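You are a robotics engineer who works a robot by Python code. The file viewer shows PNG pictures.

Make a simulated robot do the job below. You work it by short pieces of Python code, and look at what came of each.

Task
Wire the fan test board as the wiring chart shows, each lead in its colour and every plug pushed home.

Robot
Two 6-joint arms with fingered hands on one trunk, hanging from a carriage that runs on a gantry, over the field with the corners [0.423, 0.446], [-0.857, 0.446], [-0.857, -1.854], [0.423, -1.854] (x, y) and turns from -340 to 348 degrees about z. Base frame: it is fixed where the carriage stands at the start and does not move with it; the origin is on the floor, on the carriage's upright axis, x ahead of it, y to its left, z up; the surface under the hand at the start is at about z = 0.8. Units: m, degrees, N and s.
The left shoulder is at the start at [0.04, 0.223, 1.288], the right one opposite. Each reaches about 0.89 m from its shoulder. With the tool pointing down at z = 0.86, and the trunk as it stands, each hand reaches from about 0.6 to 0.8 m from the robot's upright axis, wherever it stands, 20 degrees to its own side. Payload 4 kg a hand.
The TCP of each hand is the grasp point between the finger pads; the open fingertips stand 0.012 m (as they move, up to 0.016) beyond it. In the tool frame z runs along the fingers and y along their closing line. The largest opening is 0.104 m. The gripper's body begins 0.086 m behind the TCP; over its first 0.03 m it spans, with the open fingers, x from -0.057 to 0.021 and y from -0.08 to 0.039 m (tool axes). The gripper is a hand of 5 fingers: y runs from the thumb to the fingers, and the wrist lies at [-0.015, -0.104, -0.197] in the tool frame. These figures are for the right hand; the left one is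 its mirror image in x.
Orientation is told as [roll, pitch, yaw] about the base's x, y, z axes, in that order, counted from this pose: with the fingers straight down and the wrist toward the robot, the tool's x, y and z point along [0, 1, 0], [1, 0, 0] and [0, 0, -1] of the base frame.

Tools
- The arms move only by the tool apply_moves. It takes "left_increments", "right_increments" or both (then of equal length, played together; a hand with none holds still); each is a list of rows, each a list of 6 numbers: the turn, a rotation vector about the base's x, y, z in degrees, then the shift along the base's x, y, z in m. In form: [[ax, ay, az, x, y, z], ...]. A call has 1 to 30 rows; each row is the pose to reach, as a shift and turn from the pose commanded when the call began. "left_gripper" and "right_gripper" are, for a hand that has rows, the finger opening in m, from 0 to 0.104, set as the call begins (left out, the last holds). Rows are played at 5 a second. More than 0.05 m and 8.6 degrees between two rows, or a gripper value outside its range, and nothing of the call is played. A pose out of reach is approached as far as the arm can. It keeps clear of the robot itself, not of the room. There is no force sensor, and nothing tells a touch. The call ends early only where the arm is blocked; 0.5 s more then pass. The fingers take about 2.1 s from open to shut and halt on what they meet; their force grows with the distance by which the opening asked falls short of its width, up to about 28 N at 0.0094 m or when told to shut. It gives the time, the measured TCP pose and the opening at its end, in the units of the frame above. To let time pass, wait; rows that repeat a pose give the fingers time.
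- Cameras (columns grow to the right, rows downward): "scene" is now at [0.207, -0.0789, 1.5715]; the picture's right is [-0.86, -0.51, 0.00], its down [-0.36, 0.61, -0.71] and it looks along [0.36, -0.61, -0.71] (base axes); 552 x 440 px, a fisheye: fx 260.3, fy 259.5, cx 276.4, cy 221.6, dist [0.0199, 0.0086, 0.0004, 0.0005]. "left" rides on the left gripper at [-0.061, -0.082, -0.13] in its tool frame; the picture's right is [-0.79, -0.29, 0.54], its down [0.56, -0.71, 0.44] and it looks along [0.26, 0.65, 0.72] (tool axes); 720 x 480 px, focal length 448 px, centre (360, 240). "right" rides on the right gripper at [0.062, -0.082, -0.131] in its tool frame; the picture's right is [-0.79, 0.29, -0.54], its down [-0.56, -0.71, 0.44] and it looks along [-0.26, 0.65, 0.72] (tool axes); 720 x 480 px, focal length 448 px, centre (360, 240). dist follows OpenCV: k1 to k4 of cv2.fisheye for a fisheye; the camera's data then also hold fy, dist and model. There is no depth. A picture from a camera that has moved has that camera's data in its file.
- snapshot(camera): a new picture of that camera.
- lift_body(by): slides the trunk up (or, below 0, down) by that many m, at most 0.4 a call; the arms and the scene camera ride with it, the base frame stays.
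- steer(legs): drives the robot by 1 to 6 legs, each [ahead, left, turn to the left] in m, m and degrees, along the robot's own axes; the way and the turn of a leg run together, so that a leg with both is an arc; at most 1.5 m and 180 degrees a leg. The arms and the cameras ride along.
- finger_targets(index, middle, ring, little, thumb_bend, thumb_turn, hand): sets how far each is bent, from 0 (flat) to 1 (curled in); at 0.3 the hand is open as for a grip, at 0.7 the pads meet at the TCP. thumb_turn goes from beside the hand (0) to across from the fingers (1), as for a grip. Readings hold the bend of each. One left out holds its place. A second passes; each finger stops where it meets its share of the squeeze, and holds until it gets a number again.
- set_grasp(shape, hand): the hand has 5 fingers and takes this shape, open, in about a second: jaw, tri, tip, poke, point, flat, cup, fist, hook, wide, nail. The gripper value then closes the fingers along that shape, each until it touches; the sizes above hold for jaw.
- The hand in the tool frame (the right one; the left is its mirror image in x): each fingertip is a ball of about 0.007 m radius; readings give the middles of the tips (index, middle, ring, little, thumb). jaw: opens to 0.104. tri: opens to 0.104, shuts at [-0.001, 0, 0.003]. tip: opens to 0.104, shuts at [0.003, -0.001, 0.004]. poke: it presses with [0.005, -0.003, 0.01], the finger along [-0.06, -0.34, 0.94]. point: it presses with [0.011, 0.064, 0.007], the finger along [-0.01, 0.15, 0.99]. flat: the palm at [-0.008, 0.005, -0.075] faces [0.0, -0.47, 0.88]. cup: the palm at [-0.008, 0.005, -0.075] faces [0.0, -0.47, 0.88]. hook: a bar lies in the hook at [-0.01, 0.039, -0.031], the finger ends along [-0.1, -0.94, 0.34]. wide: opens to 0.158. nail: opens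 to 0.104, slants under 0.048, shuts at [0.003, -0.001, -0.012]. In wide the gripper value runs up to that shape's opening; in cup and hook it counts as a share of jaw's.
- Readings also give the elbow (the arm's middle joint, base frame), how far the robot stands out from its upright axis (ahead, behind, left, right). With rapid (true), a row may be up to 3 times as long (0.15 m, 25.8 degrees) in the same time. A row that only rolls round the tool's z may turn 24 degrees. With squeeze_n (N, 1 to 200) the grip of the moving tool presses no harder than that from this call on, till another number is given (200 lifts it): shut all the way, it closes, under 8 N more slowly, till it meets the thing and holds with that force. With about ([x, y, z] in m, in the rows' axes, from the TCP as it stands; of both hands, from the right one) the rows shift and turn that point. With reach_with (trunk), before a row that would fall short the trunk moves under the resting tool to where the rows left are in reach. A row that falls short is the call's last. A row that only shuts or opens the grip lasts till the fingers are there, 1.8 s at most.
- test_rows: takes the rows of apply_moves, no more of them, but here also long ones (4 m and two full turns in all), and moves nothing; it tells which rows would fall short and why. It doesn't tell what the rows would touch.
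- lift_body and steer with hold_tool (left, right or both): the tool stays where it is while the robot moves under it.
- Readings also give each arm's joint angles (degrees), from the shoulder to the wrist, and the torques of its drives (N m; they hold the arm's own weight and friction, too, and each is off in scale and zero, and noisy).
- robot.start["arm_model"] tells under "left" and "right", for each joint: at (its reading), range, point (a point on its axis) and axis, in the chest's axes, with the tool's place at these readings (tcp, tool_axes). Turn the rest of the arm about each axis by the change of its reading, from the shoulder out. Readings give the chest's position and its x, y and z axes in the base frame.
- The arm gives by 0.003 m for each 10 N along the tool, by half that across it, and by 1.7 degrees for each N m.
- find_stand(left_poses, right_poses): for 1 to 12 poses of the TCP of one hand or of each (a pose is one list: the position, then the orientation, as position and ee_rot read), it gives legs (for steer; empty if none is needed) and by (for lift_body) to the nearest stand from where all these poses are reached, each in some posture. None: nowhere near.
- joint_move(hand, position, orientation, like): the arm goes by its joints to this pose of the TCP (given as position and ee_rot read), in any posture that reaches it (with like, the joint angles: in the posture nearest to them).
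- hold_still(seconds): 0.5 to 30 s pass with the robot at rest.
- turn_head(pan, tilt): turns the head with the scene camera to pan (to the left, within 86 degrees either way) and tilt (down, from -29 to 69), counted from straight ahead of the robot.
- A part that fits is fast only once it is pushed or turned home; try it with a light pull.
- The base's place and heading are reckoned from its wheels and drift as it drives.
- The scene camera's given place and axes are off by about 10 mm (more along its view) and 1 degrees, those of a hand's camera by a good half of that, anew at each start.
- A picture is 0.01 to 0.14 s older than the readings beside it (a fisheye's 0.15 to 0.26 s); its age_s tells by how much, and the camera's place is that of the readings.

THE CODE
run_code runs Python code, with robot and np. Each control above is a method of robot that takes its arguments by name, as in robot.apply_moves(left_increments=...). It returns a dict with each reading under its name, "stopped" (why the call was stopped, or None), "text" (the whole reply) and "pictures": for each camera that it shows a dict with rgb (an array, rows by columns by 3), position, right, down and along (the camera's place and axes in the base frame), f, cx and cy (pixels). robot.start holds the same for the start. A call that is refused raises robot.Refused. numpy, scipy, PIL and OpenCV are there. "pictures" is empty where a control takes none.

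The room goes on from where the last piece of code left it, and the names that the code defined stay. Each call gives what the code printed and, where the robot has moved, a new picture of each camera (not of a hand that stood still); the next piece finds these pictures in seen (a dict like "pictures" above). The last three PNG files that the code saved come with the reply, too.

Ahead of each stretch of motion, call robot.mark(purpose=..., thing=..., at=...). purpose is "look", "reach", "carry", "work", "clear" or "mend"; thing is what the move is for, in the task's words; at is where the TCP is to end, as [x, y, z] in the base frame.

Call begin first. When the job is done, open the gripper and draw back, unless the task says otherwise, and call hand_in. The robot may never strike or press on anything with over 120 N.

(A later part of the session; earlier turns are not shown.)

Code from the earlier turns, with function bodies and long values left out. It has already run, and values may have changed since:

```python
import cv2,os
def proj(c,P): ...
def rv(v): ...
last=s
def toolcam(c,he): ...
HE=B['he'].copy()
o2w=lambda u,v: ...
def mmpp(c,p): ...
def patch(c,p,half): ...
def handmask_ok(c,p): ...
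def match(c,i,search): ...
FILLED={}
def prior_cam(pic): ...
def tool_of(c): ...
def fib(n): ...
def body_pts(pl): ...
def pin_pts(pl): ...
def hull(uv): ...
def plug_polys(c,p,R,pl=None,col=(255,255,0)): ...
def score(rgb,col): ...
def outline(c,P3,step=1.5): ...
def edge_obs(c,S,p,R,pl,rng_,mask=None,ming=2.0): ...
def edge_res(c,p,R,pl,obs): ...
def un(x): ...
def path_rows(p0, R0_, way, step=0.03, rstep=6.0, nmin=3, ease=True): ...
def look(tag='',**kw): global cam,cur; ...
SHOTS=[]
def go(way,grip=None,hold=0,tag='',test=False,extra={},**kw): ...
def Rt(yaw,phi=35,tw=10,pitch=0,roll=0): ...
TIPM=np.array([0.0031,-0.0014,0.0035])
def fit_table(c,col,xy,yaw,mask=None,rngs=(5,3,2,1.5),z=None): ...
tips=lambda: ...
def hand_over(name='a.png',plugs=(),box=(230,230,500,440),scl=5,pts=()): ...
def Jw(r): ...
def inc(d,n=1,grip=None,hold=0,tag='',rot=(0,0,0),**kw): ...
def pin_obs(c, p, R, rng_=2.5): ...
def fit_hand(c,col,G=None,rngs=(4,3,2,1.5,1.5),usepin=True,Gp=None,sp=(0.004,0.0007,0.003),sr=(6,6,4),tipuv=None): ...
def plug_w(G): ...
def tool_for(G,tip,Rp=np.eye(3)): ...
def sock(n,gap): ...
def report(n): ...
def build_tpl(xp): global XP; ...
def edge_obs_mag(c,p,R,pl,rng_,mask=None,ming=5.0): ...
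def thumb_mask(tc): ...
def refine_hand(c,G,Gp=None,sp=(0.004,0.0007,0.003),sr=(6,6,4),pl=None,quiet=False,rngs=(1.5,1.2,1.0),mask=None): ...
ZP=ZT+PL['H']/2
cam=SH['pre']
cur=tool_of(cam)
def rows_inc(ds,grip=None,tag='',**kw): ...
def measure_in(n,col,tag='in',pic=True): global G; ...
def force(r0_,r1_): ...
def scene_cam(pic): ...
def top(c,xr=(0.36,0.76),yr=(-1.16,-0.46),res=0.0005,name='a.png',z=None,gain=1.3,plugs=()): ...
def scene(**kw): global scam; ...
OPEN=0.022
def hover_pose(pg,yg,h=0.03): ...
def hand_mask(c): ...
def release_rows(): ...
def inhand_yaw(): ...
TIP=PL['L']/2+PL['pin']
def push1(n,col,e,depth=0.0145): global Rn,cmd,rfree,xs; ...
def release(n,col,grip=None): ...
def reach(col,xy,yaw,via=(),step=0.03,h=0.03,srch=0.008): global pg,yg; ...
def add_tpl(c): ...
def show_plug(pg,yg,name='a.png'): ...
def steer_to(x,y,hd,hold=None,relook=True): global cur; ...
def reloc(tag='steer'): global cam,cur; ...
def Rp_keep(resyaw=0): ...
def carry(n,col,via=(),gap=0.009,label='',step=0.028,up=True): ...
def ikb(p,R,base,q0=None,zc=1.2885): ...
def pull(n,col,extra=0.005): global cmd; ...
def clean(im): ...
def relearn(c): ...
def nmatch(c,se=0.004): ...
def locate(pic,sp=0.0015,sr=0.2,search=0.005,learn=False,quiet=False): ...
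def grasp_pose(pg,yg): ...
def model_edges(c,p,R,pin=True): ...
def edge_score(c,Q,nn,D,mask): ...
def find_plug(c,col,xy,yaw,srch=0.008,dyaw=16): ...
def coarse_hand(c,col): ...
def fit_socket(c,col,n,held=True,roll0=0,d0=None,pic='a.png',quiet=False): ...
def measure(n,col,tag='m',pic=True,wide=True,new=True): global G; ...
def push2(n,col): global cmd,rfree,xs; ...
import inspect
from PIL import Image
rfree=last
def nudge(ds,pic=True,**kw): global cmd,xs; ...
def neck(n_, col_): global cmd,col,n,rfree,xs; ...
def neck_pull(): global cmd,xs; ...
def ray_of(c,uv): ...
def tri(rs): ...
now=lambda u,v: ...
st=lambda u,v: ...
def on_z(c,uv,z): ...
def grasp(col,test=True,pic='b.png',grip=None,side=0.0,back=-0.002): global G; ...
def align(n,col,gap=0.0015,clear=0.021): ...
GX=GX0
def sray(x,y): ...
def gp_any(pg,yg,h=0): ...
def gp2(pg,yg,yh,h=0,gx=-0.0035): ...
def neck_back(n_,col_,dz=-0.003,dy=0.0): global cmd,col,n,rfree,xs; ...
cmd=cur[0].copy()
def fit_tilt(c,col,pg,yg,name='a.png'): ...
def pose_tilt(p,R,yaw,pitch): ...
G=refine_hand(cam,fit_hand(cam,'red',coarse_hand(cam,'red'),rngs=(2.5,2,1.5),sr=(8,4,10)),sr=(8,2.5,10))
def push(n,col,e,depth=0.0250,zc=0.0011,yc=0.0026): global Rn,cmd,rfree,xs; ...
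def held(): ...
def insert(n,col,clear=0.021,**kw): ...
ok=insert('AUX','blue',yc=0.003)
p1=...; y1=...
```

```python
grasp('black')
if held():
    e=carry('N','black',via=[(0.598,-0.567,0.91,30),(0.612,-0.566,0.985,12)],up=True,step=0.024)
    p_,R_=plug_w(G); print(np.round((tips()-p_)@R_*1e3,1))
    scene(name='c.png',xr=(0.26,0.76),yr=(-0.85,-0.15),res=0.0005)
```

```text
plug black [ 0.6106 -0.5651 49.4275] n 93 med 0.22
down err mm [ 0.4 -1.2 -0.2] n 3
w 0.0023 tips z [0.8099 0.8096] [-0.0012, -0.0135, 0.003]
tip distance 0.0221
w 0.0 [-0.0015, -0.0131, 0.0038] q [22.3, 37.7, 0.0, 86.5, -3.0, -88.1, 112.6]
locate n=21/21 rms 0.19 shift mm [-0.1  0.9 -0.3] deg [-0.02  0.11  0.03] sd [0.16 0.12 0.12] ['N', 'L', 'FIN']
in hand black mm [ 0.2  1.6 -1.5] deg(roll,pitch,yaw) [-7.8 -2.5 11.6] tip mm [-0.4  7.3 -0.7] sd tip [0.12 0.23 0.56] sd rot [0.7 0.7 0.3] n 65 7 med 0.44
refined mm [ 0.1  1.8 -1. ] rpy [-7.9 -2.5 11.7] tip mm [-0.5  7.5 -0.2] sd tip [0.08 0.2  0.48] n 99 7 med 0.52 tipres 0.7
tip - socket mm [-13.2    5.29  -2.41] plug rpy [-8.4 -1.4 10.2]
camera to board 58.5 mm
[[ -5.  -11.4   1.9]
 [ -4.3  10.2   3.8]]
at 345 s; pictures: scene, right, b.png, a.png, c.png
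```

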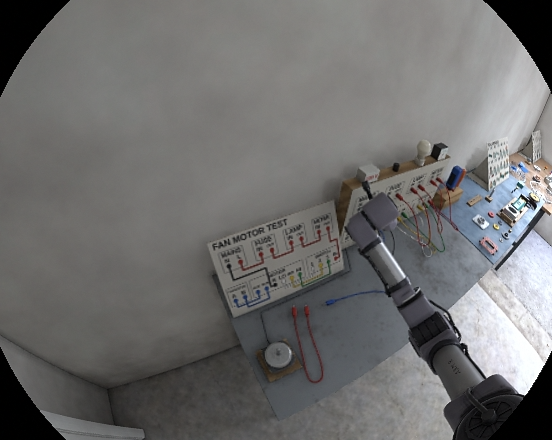

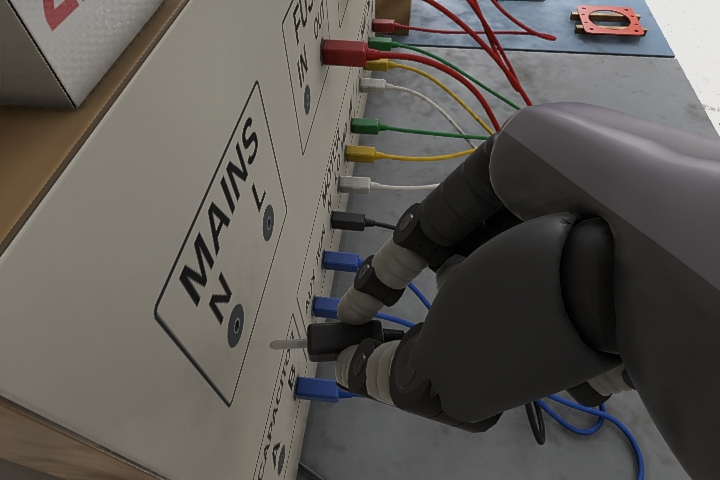

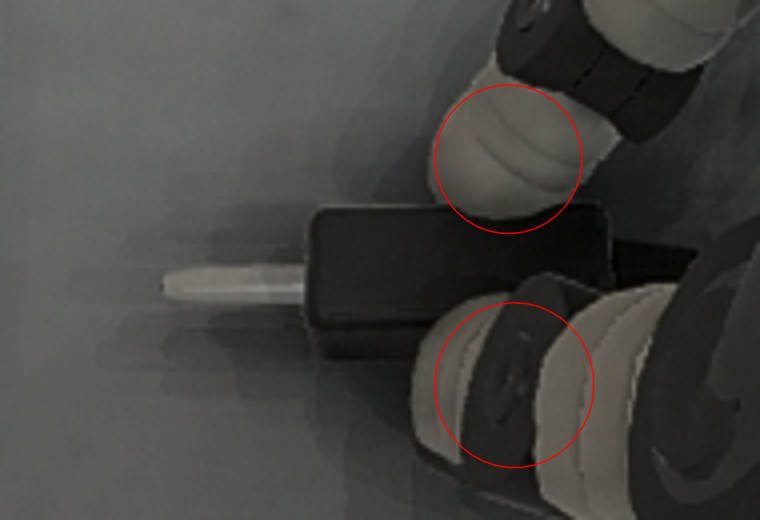

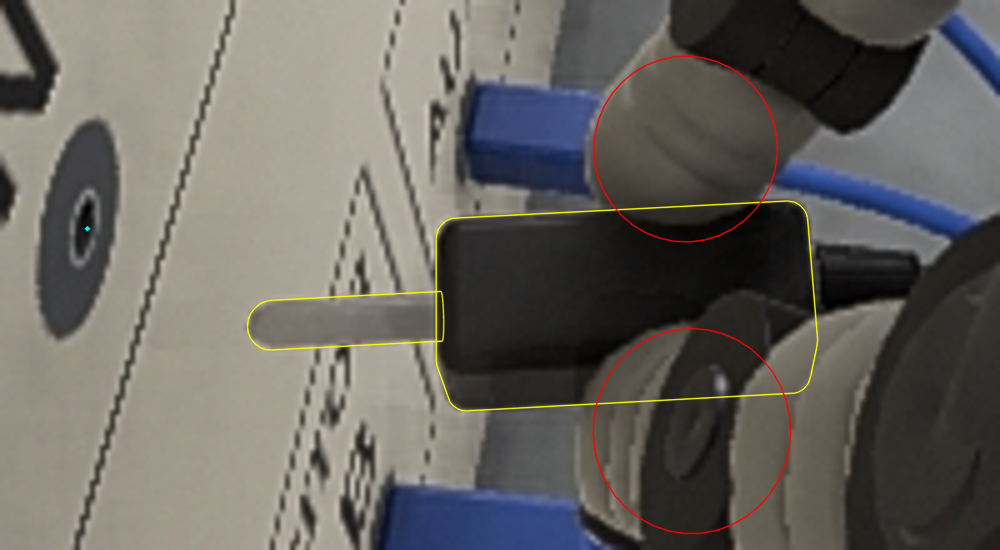

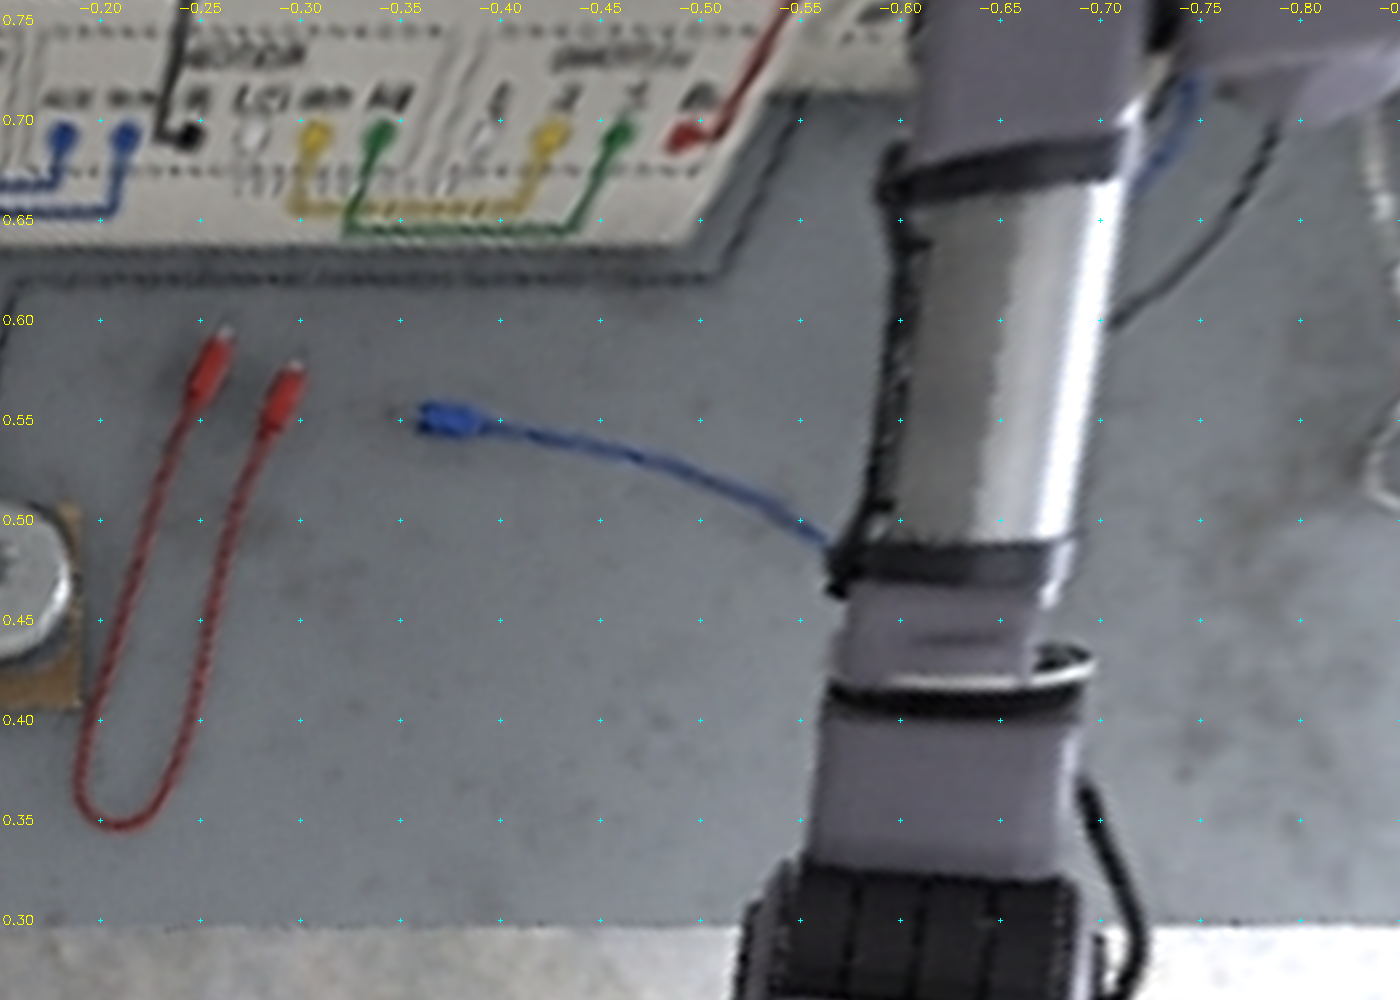

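```python
ok=insert('N','black',clear=0.013); print(ok)
```

```text
aim yaw 1.5 pitch -1.0 clear 13.7
locate n=11/11 rms 0.20 shift mm [-0.3 -0.9 -0.6] deg [-0.06  0.07  0.  ] sd [0.24 0.18 0.3 ] ['L']
in hand black mm [-0.3  1.8 -2.5] deg(roll,pitch,yaw) [-15.6  -4.1  13.3] tip mm [-1.1  8.4 -1.4] sd tip [0.2  0.32 0.8 ] sd rot [0.8 0.8 0.3] n 56 7 med 0.49
refined mm [-0.4  2.  -1.8] rpy [-16.1  -3.7  13.3] tip mm [-1.2  8.6 -1. ] sd tip [0.1  0.22 0.56] n 88 7 med 0.46 tipres 0.0
tip - socket mm [-1.92  1.64 -0.96] plug rpy [-16.8  -1.1   3.3]
camera to board 35.2 mm
e [-1.7  1.1 -0.6] d [ 0.5 -1.2  0.8]
F [11.8  3.3 -0.2]
socket N black gap mm 9.47 rpy [-27.1   0.9   6.2] n 45 feat 2
camera to board 11.9 mm lag [4.8 1.9 1.3] tips [[-13.1, -10.4, 3.0], [-16.6, 9.3, 1.5]]
NOT HOME
False
at 349 s; pictures: scene, right, a.png
```

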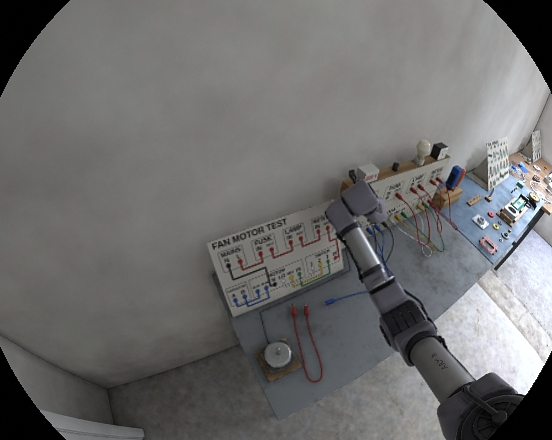

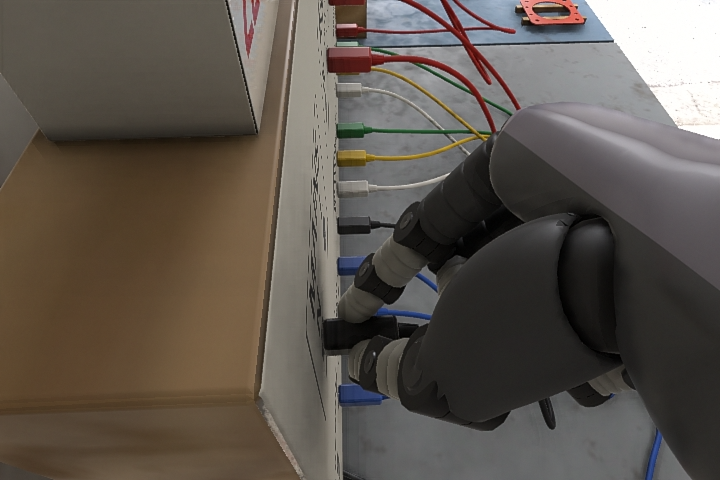

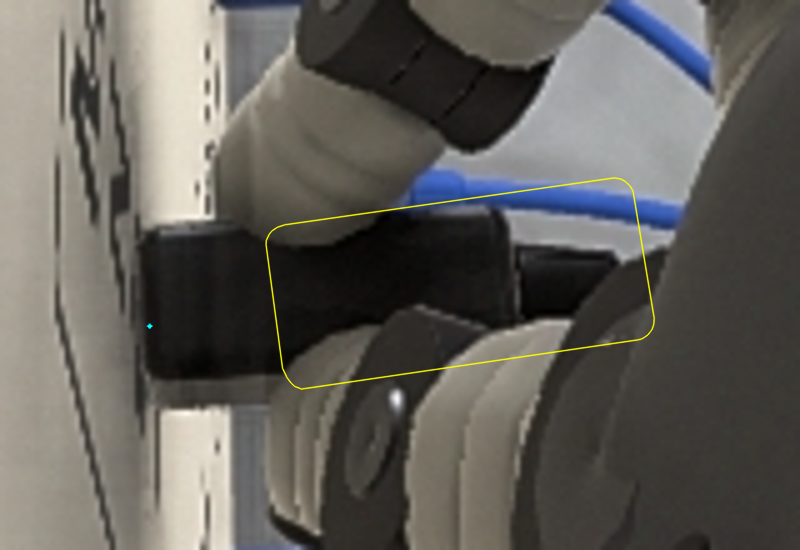

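```python
src=inspect.getsource(fit_socket).replace('def fit_socket(','def fit_near(').replace('np.arange(-0.0005,0.0145,','np.arange(-0.0005,0.004,'); exec(src)
d=cur[0]-cmd; d=np.array([min(d[0],-0.0062)-0.005,d[1]*0.8,0]); robot.mark(purpose='work',thing='light pull on the black plug in MAINS N',at=(cmd+d).tolist())
rows_inc([d*0.5,d,d]); cmd=cmd+d; print('pull F',force(rfree,last))
look('pull'); xs=fit_near(cam,'black','N',roll0=-14,pic='b.png'); print(np.round((tips()-sock('N',0))*1e3,1))
```

```text
pull F [-3.9  2.   1.9]
locate n=6/6 rms 0.25 shift mm [ 1.2 -0.5 -0.5] deg [-0.02 -0.03  0.03] sd [0.4  0.35 0.65] []
socket N black gap mm -0.21 rpy [-11.8  -0.2  -1.2] n 54 feat 6
[[-15.9  -9.1   3.5]
 [-17.6  10.5   1.6]]
at 349 s; pictures: scene, b.png
```

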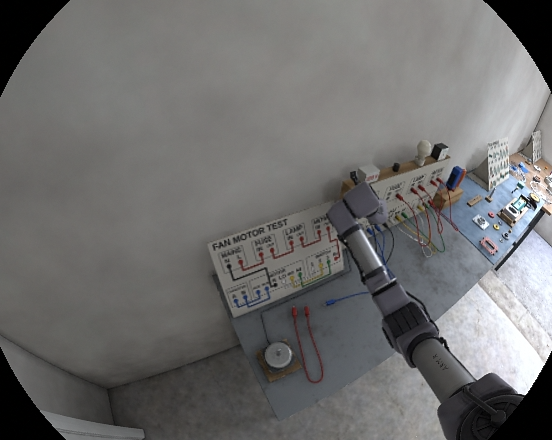

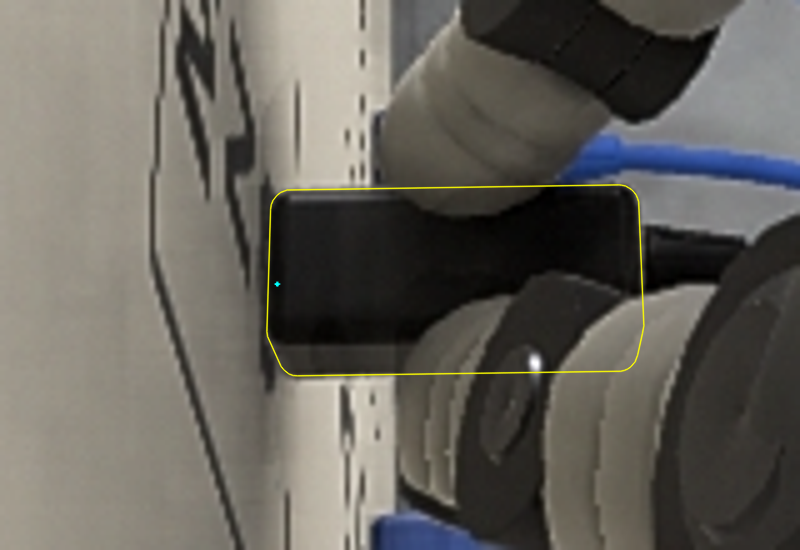

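```python
FILLED['N']='black'
robot.mark(purpose='clear',thing='black plug in MAINS N',at=(cur[0]+[-0.022,0,0.03]).tolist())
rows_inc([[0.002,0,0],[0.002,0,0.001],[-0.004,0,0.012],[-0.022,0,0.03]],grip=OPEN)
look('rel',quiet=True); fit_near(cam,'black','N',held=False,roll0=-10,pic='c.png')
scene(name='a.png',xr=(0.40,0.72),yr=(-0.66,-0.22),res=0.0004);
```

```text
socket N black gap mm -0.34 rpy [-9.4 -1.2 -0.5] n 105 feat 12
at 351 s; pictures: scene, right, c.png, a.png
```

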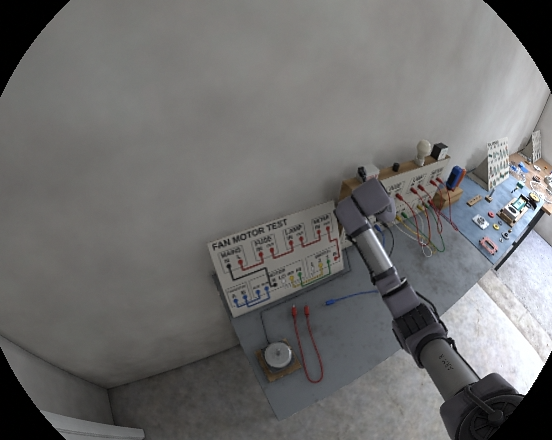

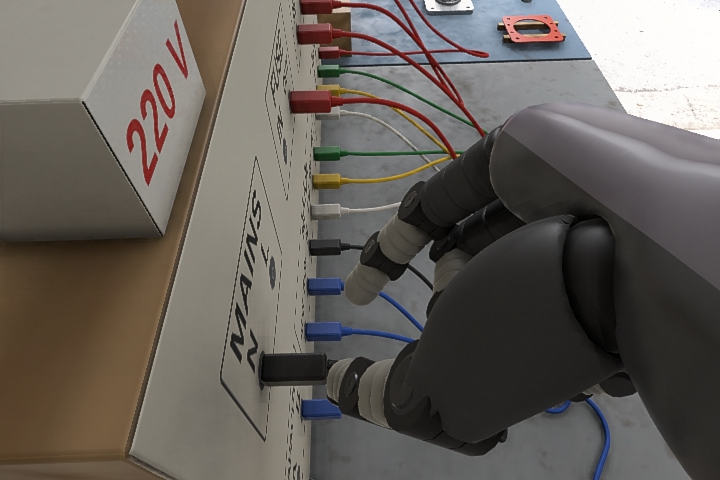

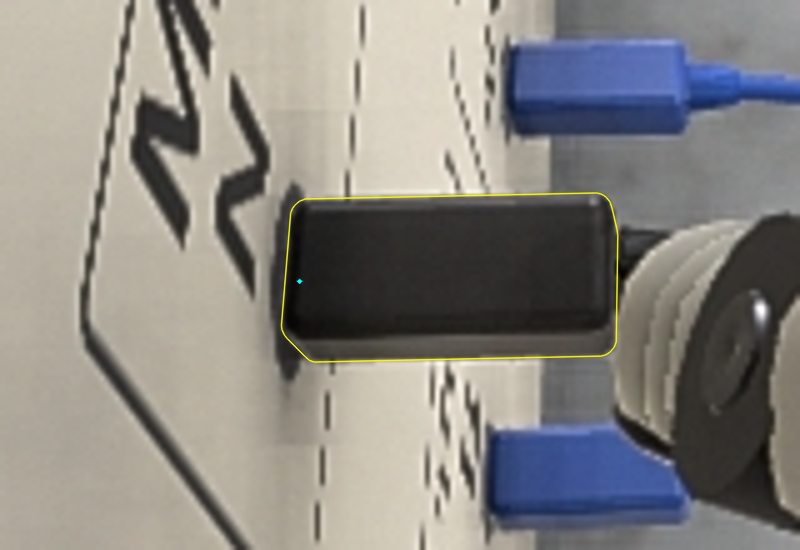

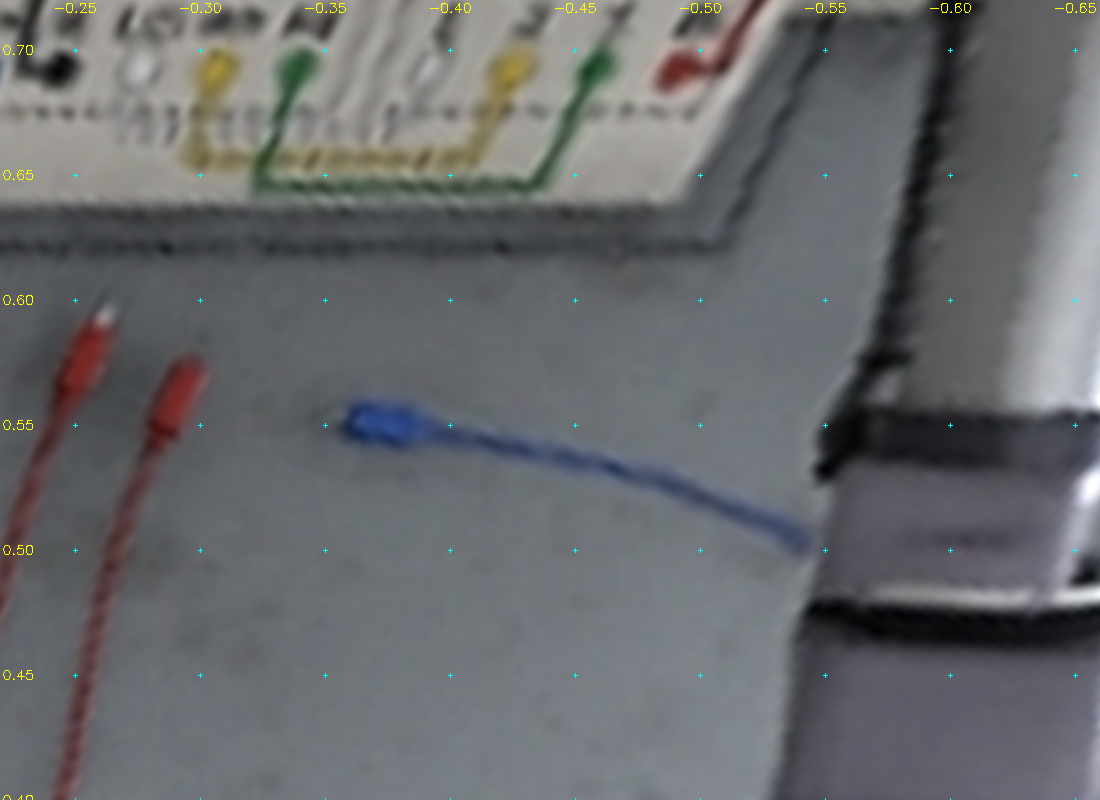

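```python
reach('blue',[0.551,-0.373],86,via=[(0.605,-0.50,1.02,18),(0.558,-0.41,0.92,65)])
```

```text
right hand would fall short: row 9, 10, 11, 12, 13, 14, 15, 16, 17 (row 9: the arm can't take that pose from this posture; short by 0.024 m and 8.0 degrees; another posture of the arm reaches the last pose; with reach_with the robot looks for a place from which the rows are in reach)
right fingertips at the last pose, as now bent (base frame): [[0.571, -0.388, 0.839], [0.547, -0.431, 0.878], [0.54, -0.448, 0.875], [0.534, -0.463, 0.871], [0.534, -0.388, 0.84]]
Traceback (most recent call last):
  File "code162", line 1, in <module>
    reach('blue',[0.551,-0.373],86,via=[(0.605,-0.50,1.02,18),(0.558,-0.41,0.92,65)])
    ~~~~~^^^^^^^^^^^^^^^^^^^^^^^^^^^^^^^^^^^^^^^^^^^^^^^^^^^^^^^^^^^^^^^^^^^^^^^^^^^^
  File "code57", line 7, in reach
    go([(np.array(v[:3]),Rt(v[3])) for v in via]+[(ph,Rh)],step=step,rstep=7,test=True,grip=OPEN); print('q',last['right_joint angles'])
    ~~^^^^^^^^^^^^^^^^^^^^^^^^^^^^^^^^^^^^^^^^^^^^^^^^^^^^^^^^^^^^^^^^^^^^^^^^^^^^^^^^^^^^^^^^^^^
  File "code29", line 28, in go
    if not t.startswith('every row'): print(t); raise RuntimeError('out of reach')
                                                ^^^^^^^^^^^^^^^^^^^^^^^^^^^^^^^^^^
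RuntimeError: out of reach
at 351 s; pictures: scene
```

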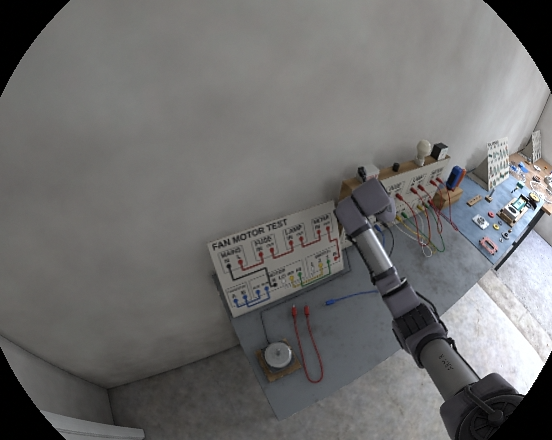

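```python
b=(0.041,-0.017,8.2)
for via in [[(0.61,-0.47,1.01,5),(0.575,-0.395,0.91,30),(0.56,-0.38,0.865,62)],[(0.61,-0.47,1.01,8),(0.57,-0.385,0.90,40)]]:
  for yw in (86,72):
    way=[(np.array(v[:3]),Rt(v[3])) for v in via]+[gp2([0.551,-0.373,ZP],86,yw+2.5,0.03,gx=GX)]
    print(yw,[ikb(*w,b)[0] for w in way]); print(robot.test_rows(right_increments=path_rows(*cur,way,rstep=7))['text'][:200])
```

```text
86 [[10, 34, 0, 111, -5, -99, 114], [-8, 30, 0, 116, -3, -75, 103], [-18, 44, 0, 111, 23, -47, 80], [-14, 53, 0, 101, 67, -40, 32]]
every row is in reach
right fingertips at the last pose, as now bent (base frame): [[0.572, -0.388, 0.839], [0.547, -0.431, 0.878], [0.541, -0.448, 0.875], [0.535, -0.463, 0.871], [0.534, -0.388, 0.84
72 [[10, 34, 0, 111, -5, -99, 114], [-8, 30, 0, 116, -3, -75, 103], [-18, 44, 0, 111, 23, -47, 80], [-20, 50, 0, 106, 42, -36, 60]]
every row is in reach
right fingertips at the last pose, as now bent (base frame): [[0.569, -0.392, 0.839], [0.534, -0.428, 0.878], [0.524, -0.443, 0.875], [0.515, -0.456, 0.871], [0.532, -0.384, 0.84
86 [[9, 36, 0, 112, -1, -97, 113], [-12, 34, 0, 116, 4, -67, 98], [-14, 53, 0, 101, 67, -40, 32]]
every row is in reach
right fingertips at the last pose, as now bent (base frame): [[0.572, -0.388, 0.839], [0.547, -0.431, 0.878], [0.541, -0.448, 0.875], [0.535, -0.463, 0.871], [0.534, -0.388, 0.84
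72 [[9, 36, 0, 112, -1, -97, 113], [-12, 34, 0, 116, 4, -67, 98], [-20, 50, 0, 106, 42, -36, 60]]
every row is in reach
right fingertips at the last pose, as now bent (base frame): [[0.569, -0.392, 0.839], [0.534, -0.428, 0.878], [0.524, -0.443, 0.875], [0.515, -0.456, 0.871], [0.532, -0.384, 0.84
at 351 s; pictures: scene
```

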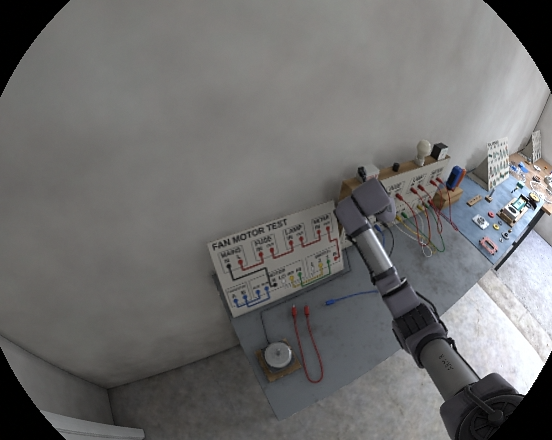

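```python
reach('blue',[0.551,-0.373],85,via=[(0.61,-0.47,1.01,8),(0.57,-0.385,0.90,40)])
```

```text
q [-13.5, 52.4, 0.0, 100.5, 65.1, -40.5, 33.5]
locate n=1/1 rms 0.07 shift mm [1.2 1.4 0.8] deg [ 0.03 -0.11  0.14] sd [1.44 1.1  1.12] []
plug blue [ 0.5514 -0.3721 81.4732] n 104 med 0.17
at 355 s; pictures: scene, right, a.png
```

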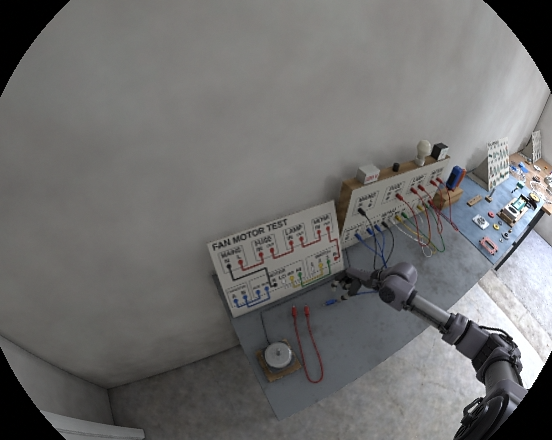

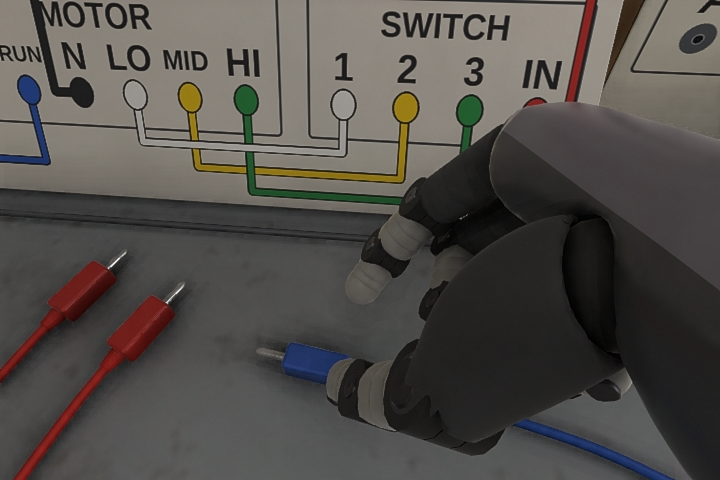

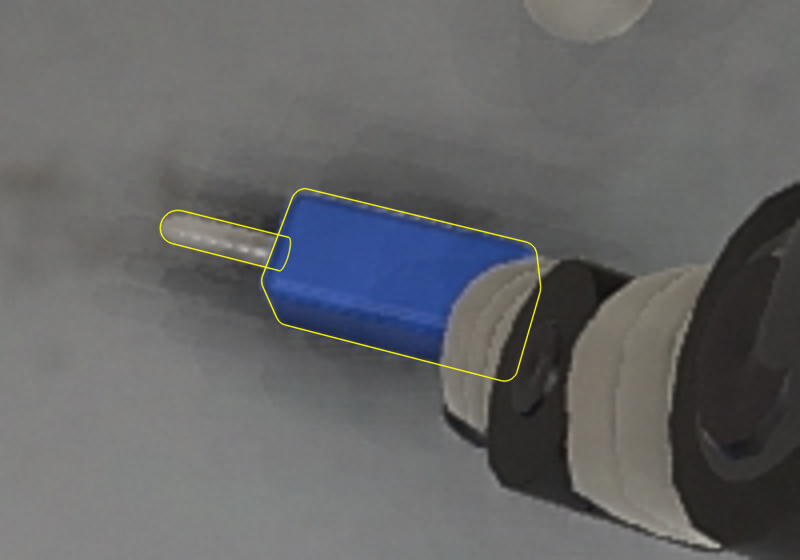

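```python
def cam_at(p,R):
    tc=toolcam(cam,HE); c=dict(tc); c['position']=p+R@tc['position']
    for k in ('right','down','along'): c[k]=R@tc[k]
    return c
edge=np.array([[0.636+0.127*t,-0.487,0.812+0.221*t] for t in np.linspace(0,0.8,17)])
im=np.clip(SHOTS[[s[0] for s in SHOTS].__len__()-1-[s[0] for s in SHOTS][::-1].index('in')][3]['rgb']*1.5,0,255).astype(np.uint8).copy()
im=np.vstack([im,np.zeros((200,720,3),np.uint8)])
for (yw,roll),colr in zip([(0,0),(-10,0),(-10,8),(0,8)],[(255,255,0),(255,0,0),(0,255,0),(0,255,255)]):
    R=rv([roll,0,0])@Rt(yw+2.5); p=sock('A',0)+[-0.013,0,0.002]-R@TIPM; c=cam_at(p,R); uv=proj(c,edge)
    for u in uv: cv2.circle(im,(int(u[0]),int(u[1])),3,colr,-1)
    loc=(edge-p)@R
    print(yw,roll,np.round(c['position'],3),np.round(loc[[4,6,8,10,12,14]]*1e3).tolist())
Image.fromarray(im).save('a.png')
```

```text
0 0 [ 0.687 -0.477  1.02 ] [[-47.0, -55.0, -11.0], [-24.0, -59.0, -21.0], [-1.0, -62.0, -32.0], [21.0, -65.0, -43.0], [44.0, -69.0, -54.0], [67.0, -72.0, -65.0]]
-10 0 [ 0.699 -0.475  1.02 ] [[-54.0, -46.0, -16.0], [-31.0, -51.0, -27.0], [-9.0, -57.0, -38.0], [13.0, -63.0, -49.0], [36.0, -68.0, -60.0], [58.0, -74.0, -71.0]]
-10 8 [ 0.699 -0.497  1.028] [[-58.0, -43.0, -9.0], [-36.0, -51.0, -20.0], [-15.0, -60.0, -31.0], [6.0, -68.0, -42.0], [28.0, -77.0, -53.0], [49.0, -86.0, -64.0]]
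0 8 [ 0.687 -0.499  1.028] [[-51.0, -52.0, -4.0], [-29.0, -59.0, -14.0], [-7.0, -65.0, -25.0], [15.0, -72.0, -36.0], [38.0, -78.0, -46.0], [60.0, -85.0, -57.0]]
at 355 s; pictures: a.png
```

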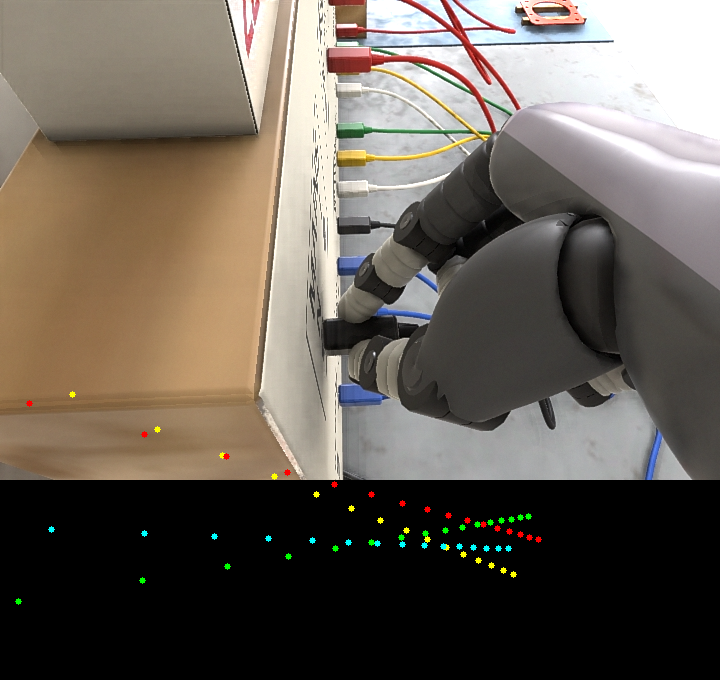

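```python
grasp('blue')
if held():
    e=carry('A','blue',via=[(0.548,-0.40,0.855,55),(0.565,-0.47,0.875,18),(0.595,-0.535,0.876,2),(0.63,-0.547,0.872)],up=True,step=0.026)
    p_,R_=plug_w(G); print(np.round((tips()-p_)@R_*1e3,1))
    scene(name='c.png',xr=(0.26,0.76),yr=(-0.85,-0.15),res=0.0005)
```

```text
plug blue [ 0.5494 -0.3736 81.2857] n 127 med 0.19
down err mm [-0.9  0.2  0. ] n 0
w 0.0074 tips z [0.8104 0.8096] [0.0006, -0.0108, 0.0033]
tip distance 0.0212
w 0.0055 [-0.0019, -0.0112, 0.0024] q [18.0, 28.1, 0.0, 71.9, -12.9, -70.3, 119.8]
locate n=14/14 rms 0.15 shift mm [ 1.  -1.1 -0.1] deg [-0.05 -0.03  0.  ] sd [0.23 0.15 0.19] ['A']
in hand blue mm [-0.9 -0.5 -0.3] deg(roll,pitch,yaw) [-7.9 -2.2  9.7] tip mm [-1.4  4.3  0.5] sd tip [0.11 0.23 0.54] sd rot [0.8 0.7 0.3] n 62 7 med 0.54
refined mm [-0.9 -0.5 -0. ] rpy [-9.6 -0.2  9.9] tip mm [-1.4  4.3 -0.3] sd tip [0.08 0.2  0.46] n 96 7 med 0.54 tipres -0.7
tip - socket mm [-11.62   3.35  -1.85] plug rpy [-9.4  0.3  8.2]
camera to board 57.4 mm
[[ -5.2 -11.6   1.4]
 [ -5.   10.6   3.6]]
at 364 s; pictures: scene, right, b.png, a.png, c.png
```

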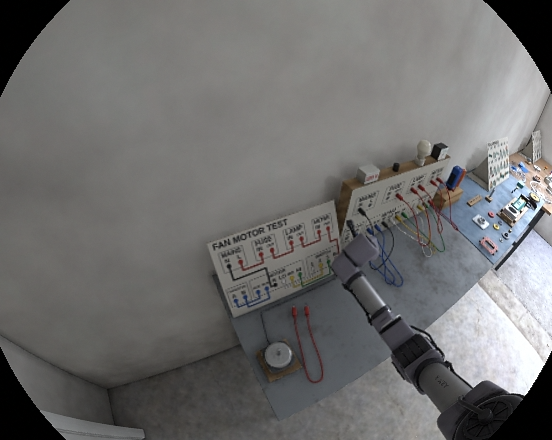

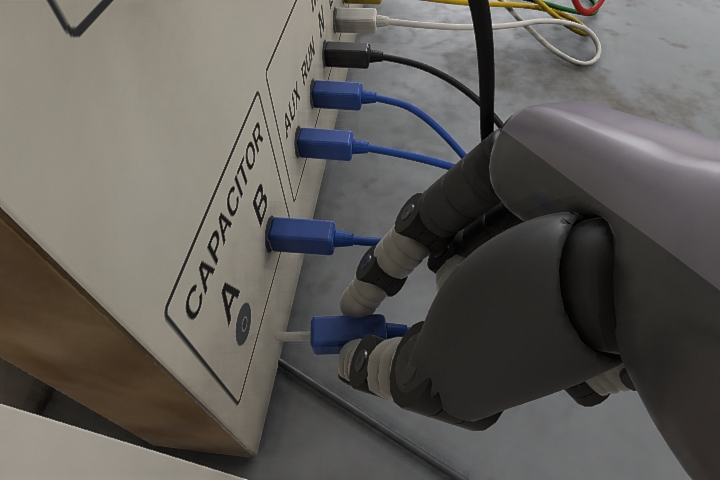

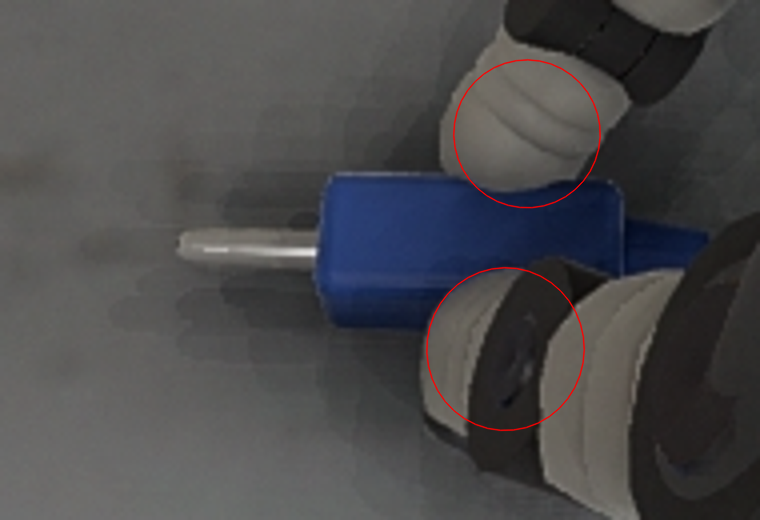

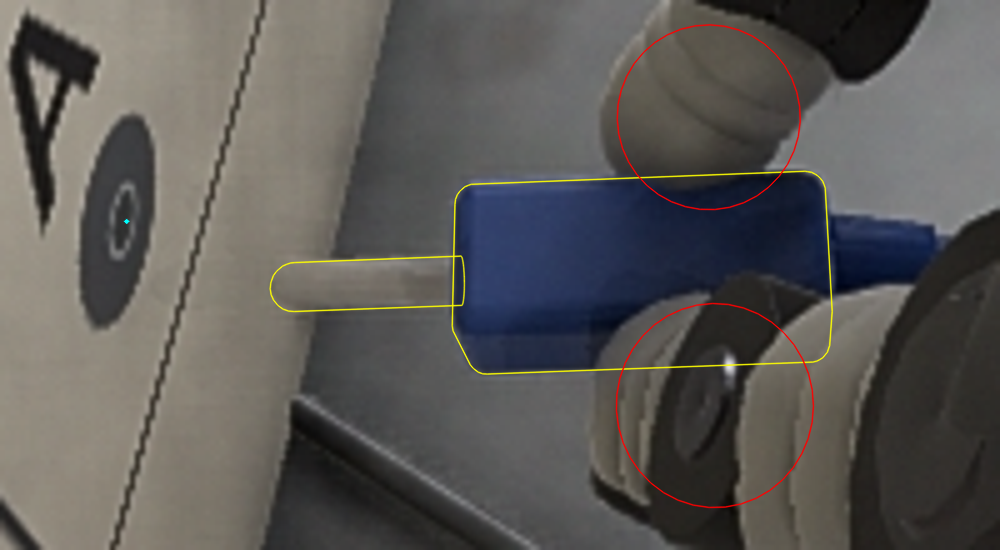

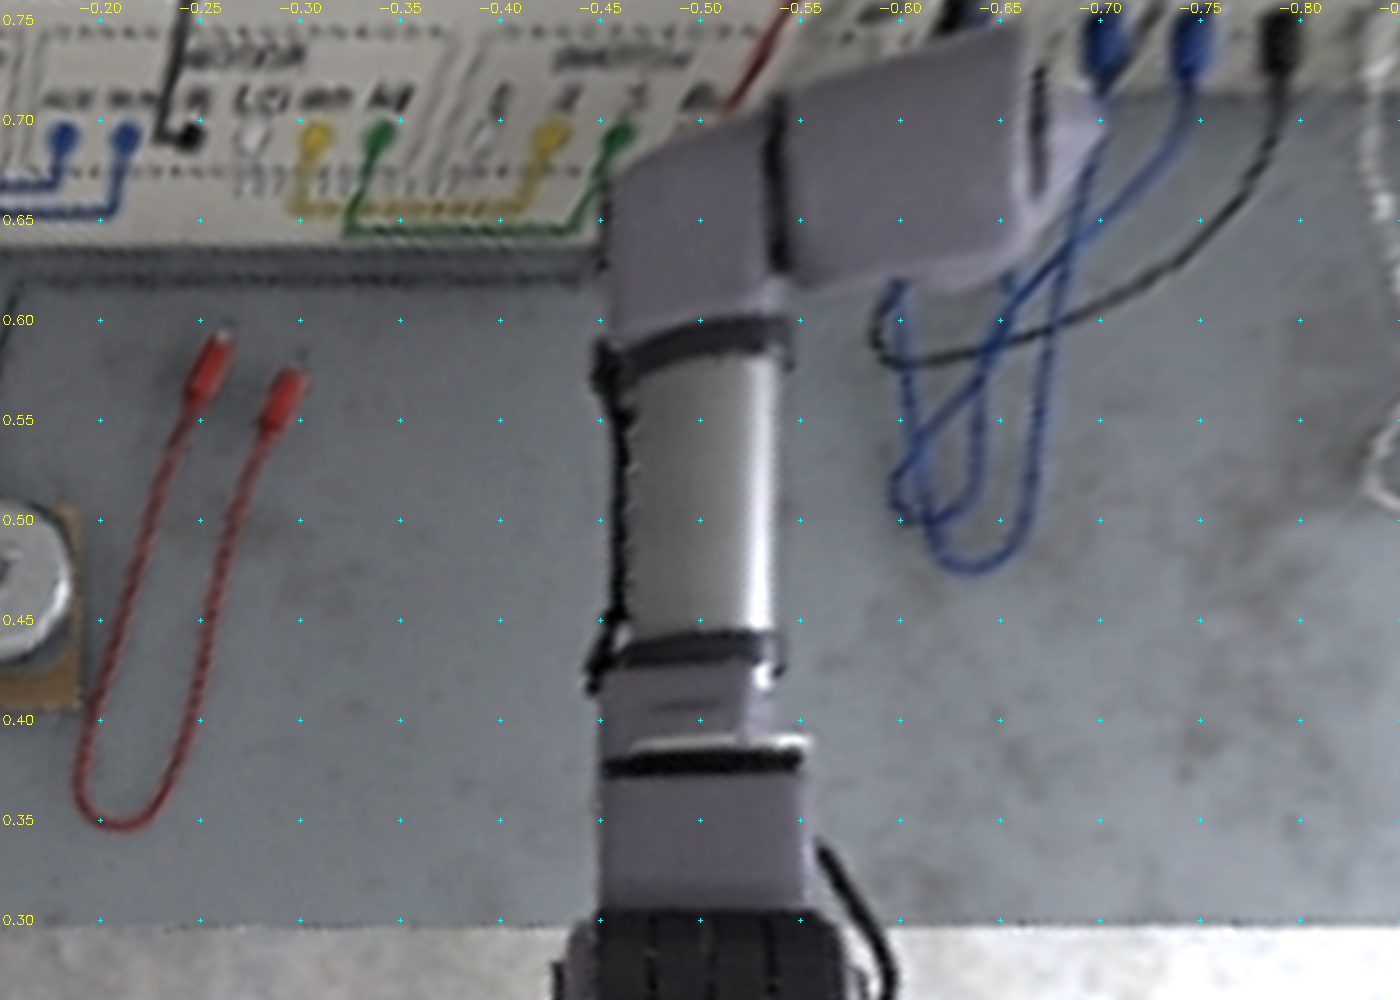

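```python
ok=insert('A','blue',clear=0.018); print(ok)
```

```text
aim yaw 1.5 pitch 0.0 clear 18.2
locate n=13/13 rms 0.20 shift mm [ 1.4  0.2 -0.8] deg [0.03 0.05 0.01] sd [0.24 0.17 0.18] ['A']
in hand blue mm [-0.8 -1.  -1.1] deg(roll,pitch,yaw) [-7.2 -3.  10.1] tip mm [-1.3  4.   0.1] sd tip [0.12 0.32 0.76] sd rot [0.9 0.9 0.4] n 60 7 med 0.55
refined mm [-0.9 -0.7 -0.4] rpy [-8.   0.3  9.5] tip mm [-1.2  3.8 -0.9] sd tip [0.08 0.21 0.48] n 93 7 med 0.54 tipres -3.2
tip - socket mm [-1.44 -0.58 -0.5 ] plug rpy [-8.   0.6  1. ]
camera to board 39.2 mm
e [-1.5 -0.4 -0.3] d [-0.1  0.5  0.6]
F [11.5  4.2 -0.4]
socket A blue gap mm -0.53 rpy [-4.7  5.8 -1.8] n 89 feat 1
camera to board 16.1 mm lag [5.  2.1 1.6] tips [[-12.7, -12.4, 2.4], [-17.1, 9.5, -0.1]]
socket A blue gap mm -0.20 rpy [-10.1   0.2  -0.5] n 89 feat 6
pull F [-4.1  2.   3. ]
True
at 368 s; pictures: scene, right, a.png, b.png
```

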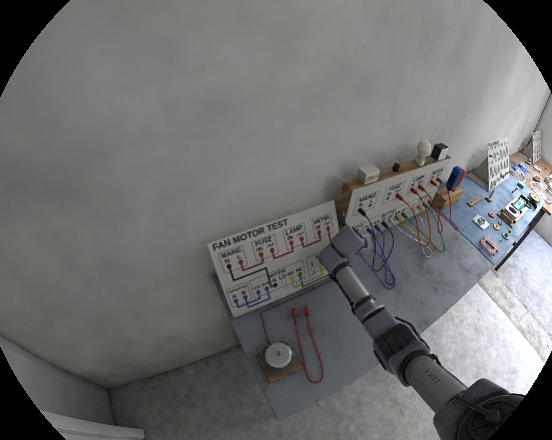

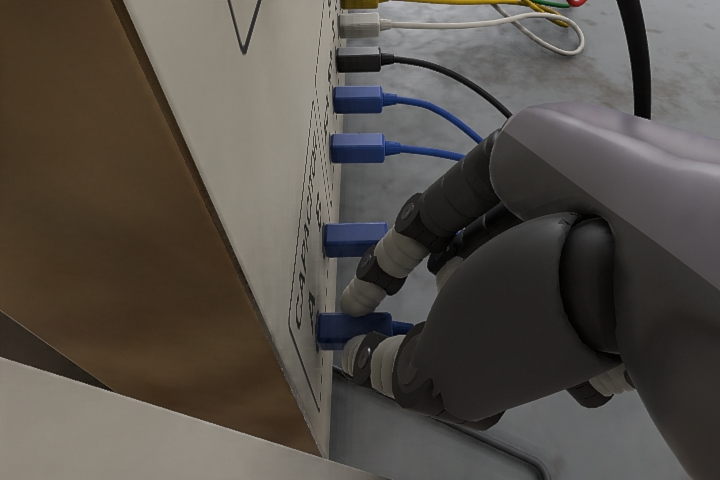

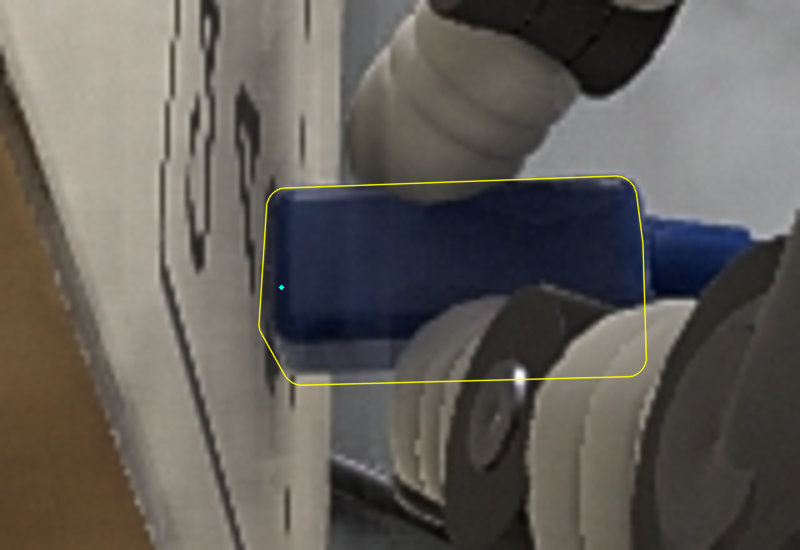

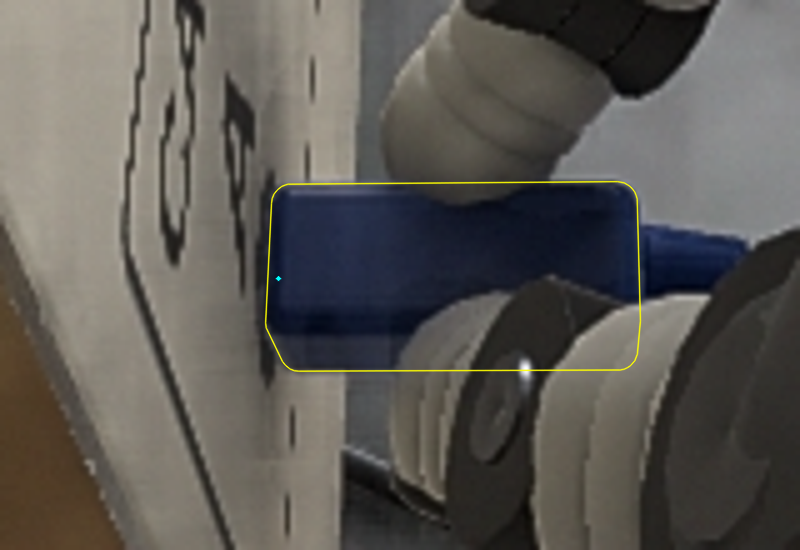

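```python
release('A','blue')
sh=[s for s in SHOTS if s[0]=='hover'][-1][3]
p1,y1=find_plug(sh,'red',[0.559,-0.291],-25,0.01); p2,y2=find_plug(sh,'red',[0.574,-0.253],-22,0.01)
via=[(0.61,-0.52,0.905,-5),(0.57,-0.40,0.895,-10)]
for yh in (y1+2.5,-10,0):
    way=[(np.array(v[:3]),Rt(v[3])) for v in via]+[gp2(p1,y1,yh,0.03,gx=GX),gp2(p1,y1,yh,0,gx=GX)]
    print(yh,[ikb(*w,b)[0] for w in way]); print(robot.test_rows(right_increments=path_rows(*cur,way,rstep=7))['text'][:200])
```

```text
socket A blue gap mm -0.37 rpy [-6.8 -3.   1.1] n 137 feat 13
plug red [  0.5605  -0.29   -23.3967] n 97 med 0.09
plug red [  0.5767  -0.2531 -20.7105] n 127 med 0.39
-20.89674092542084 [[7, 31, 0, 94, -11, -86, 125], [6, 9, 0, 102, -34, -94, 123], [6, -12, 0, 90, -57, -92, 137], [7, -10, 0, 83, -55, -89, 142]]
right hand would fall short: row 14, 15 (row 14: the arm would meet the robot's body; short by 0.017 m and 1.0 degrees; another posture of the arm reaches the last pose; with reach_with the robot look
-10 [[7, 31, 0, 94, -11, -86, 125], [6, 9, 0, 102, -34, -94, 123], [2, -11, 0, 96, -54, -85, 128], [3, -9, 0, 89, -53, -82, 133]]
every row is in reach
right fingertips at the last pose, as now bent (base frame): [[0.554, -0.306, 0.809], [0.517, -0.273, 0.847], [0.498, -0.266, 0.846], [0.485, -0.258, 0.843], [0.558, -0.269, 0.81
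0 [[7, 31, 0, 94, -11, -86, 125], [6, 9, 0, 102, -34, -94, 123], [-2, -9, 0, 101, -49, -79, 119], [-1, -8, 0, 94, -49, -75, 124]]
every row is in reach
right fingertips at the last pose, as now bent (base frame): [[0.557, -0.306, 0.809], [0.515, -0.28, 0.847], [0.496, -0.276, 0.846], [0.481, -0.271, 0.843], [0.555, -0.269, 0.81]
at 369 s; pictures: scene, right, c.png
```

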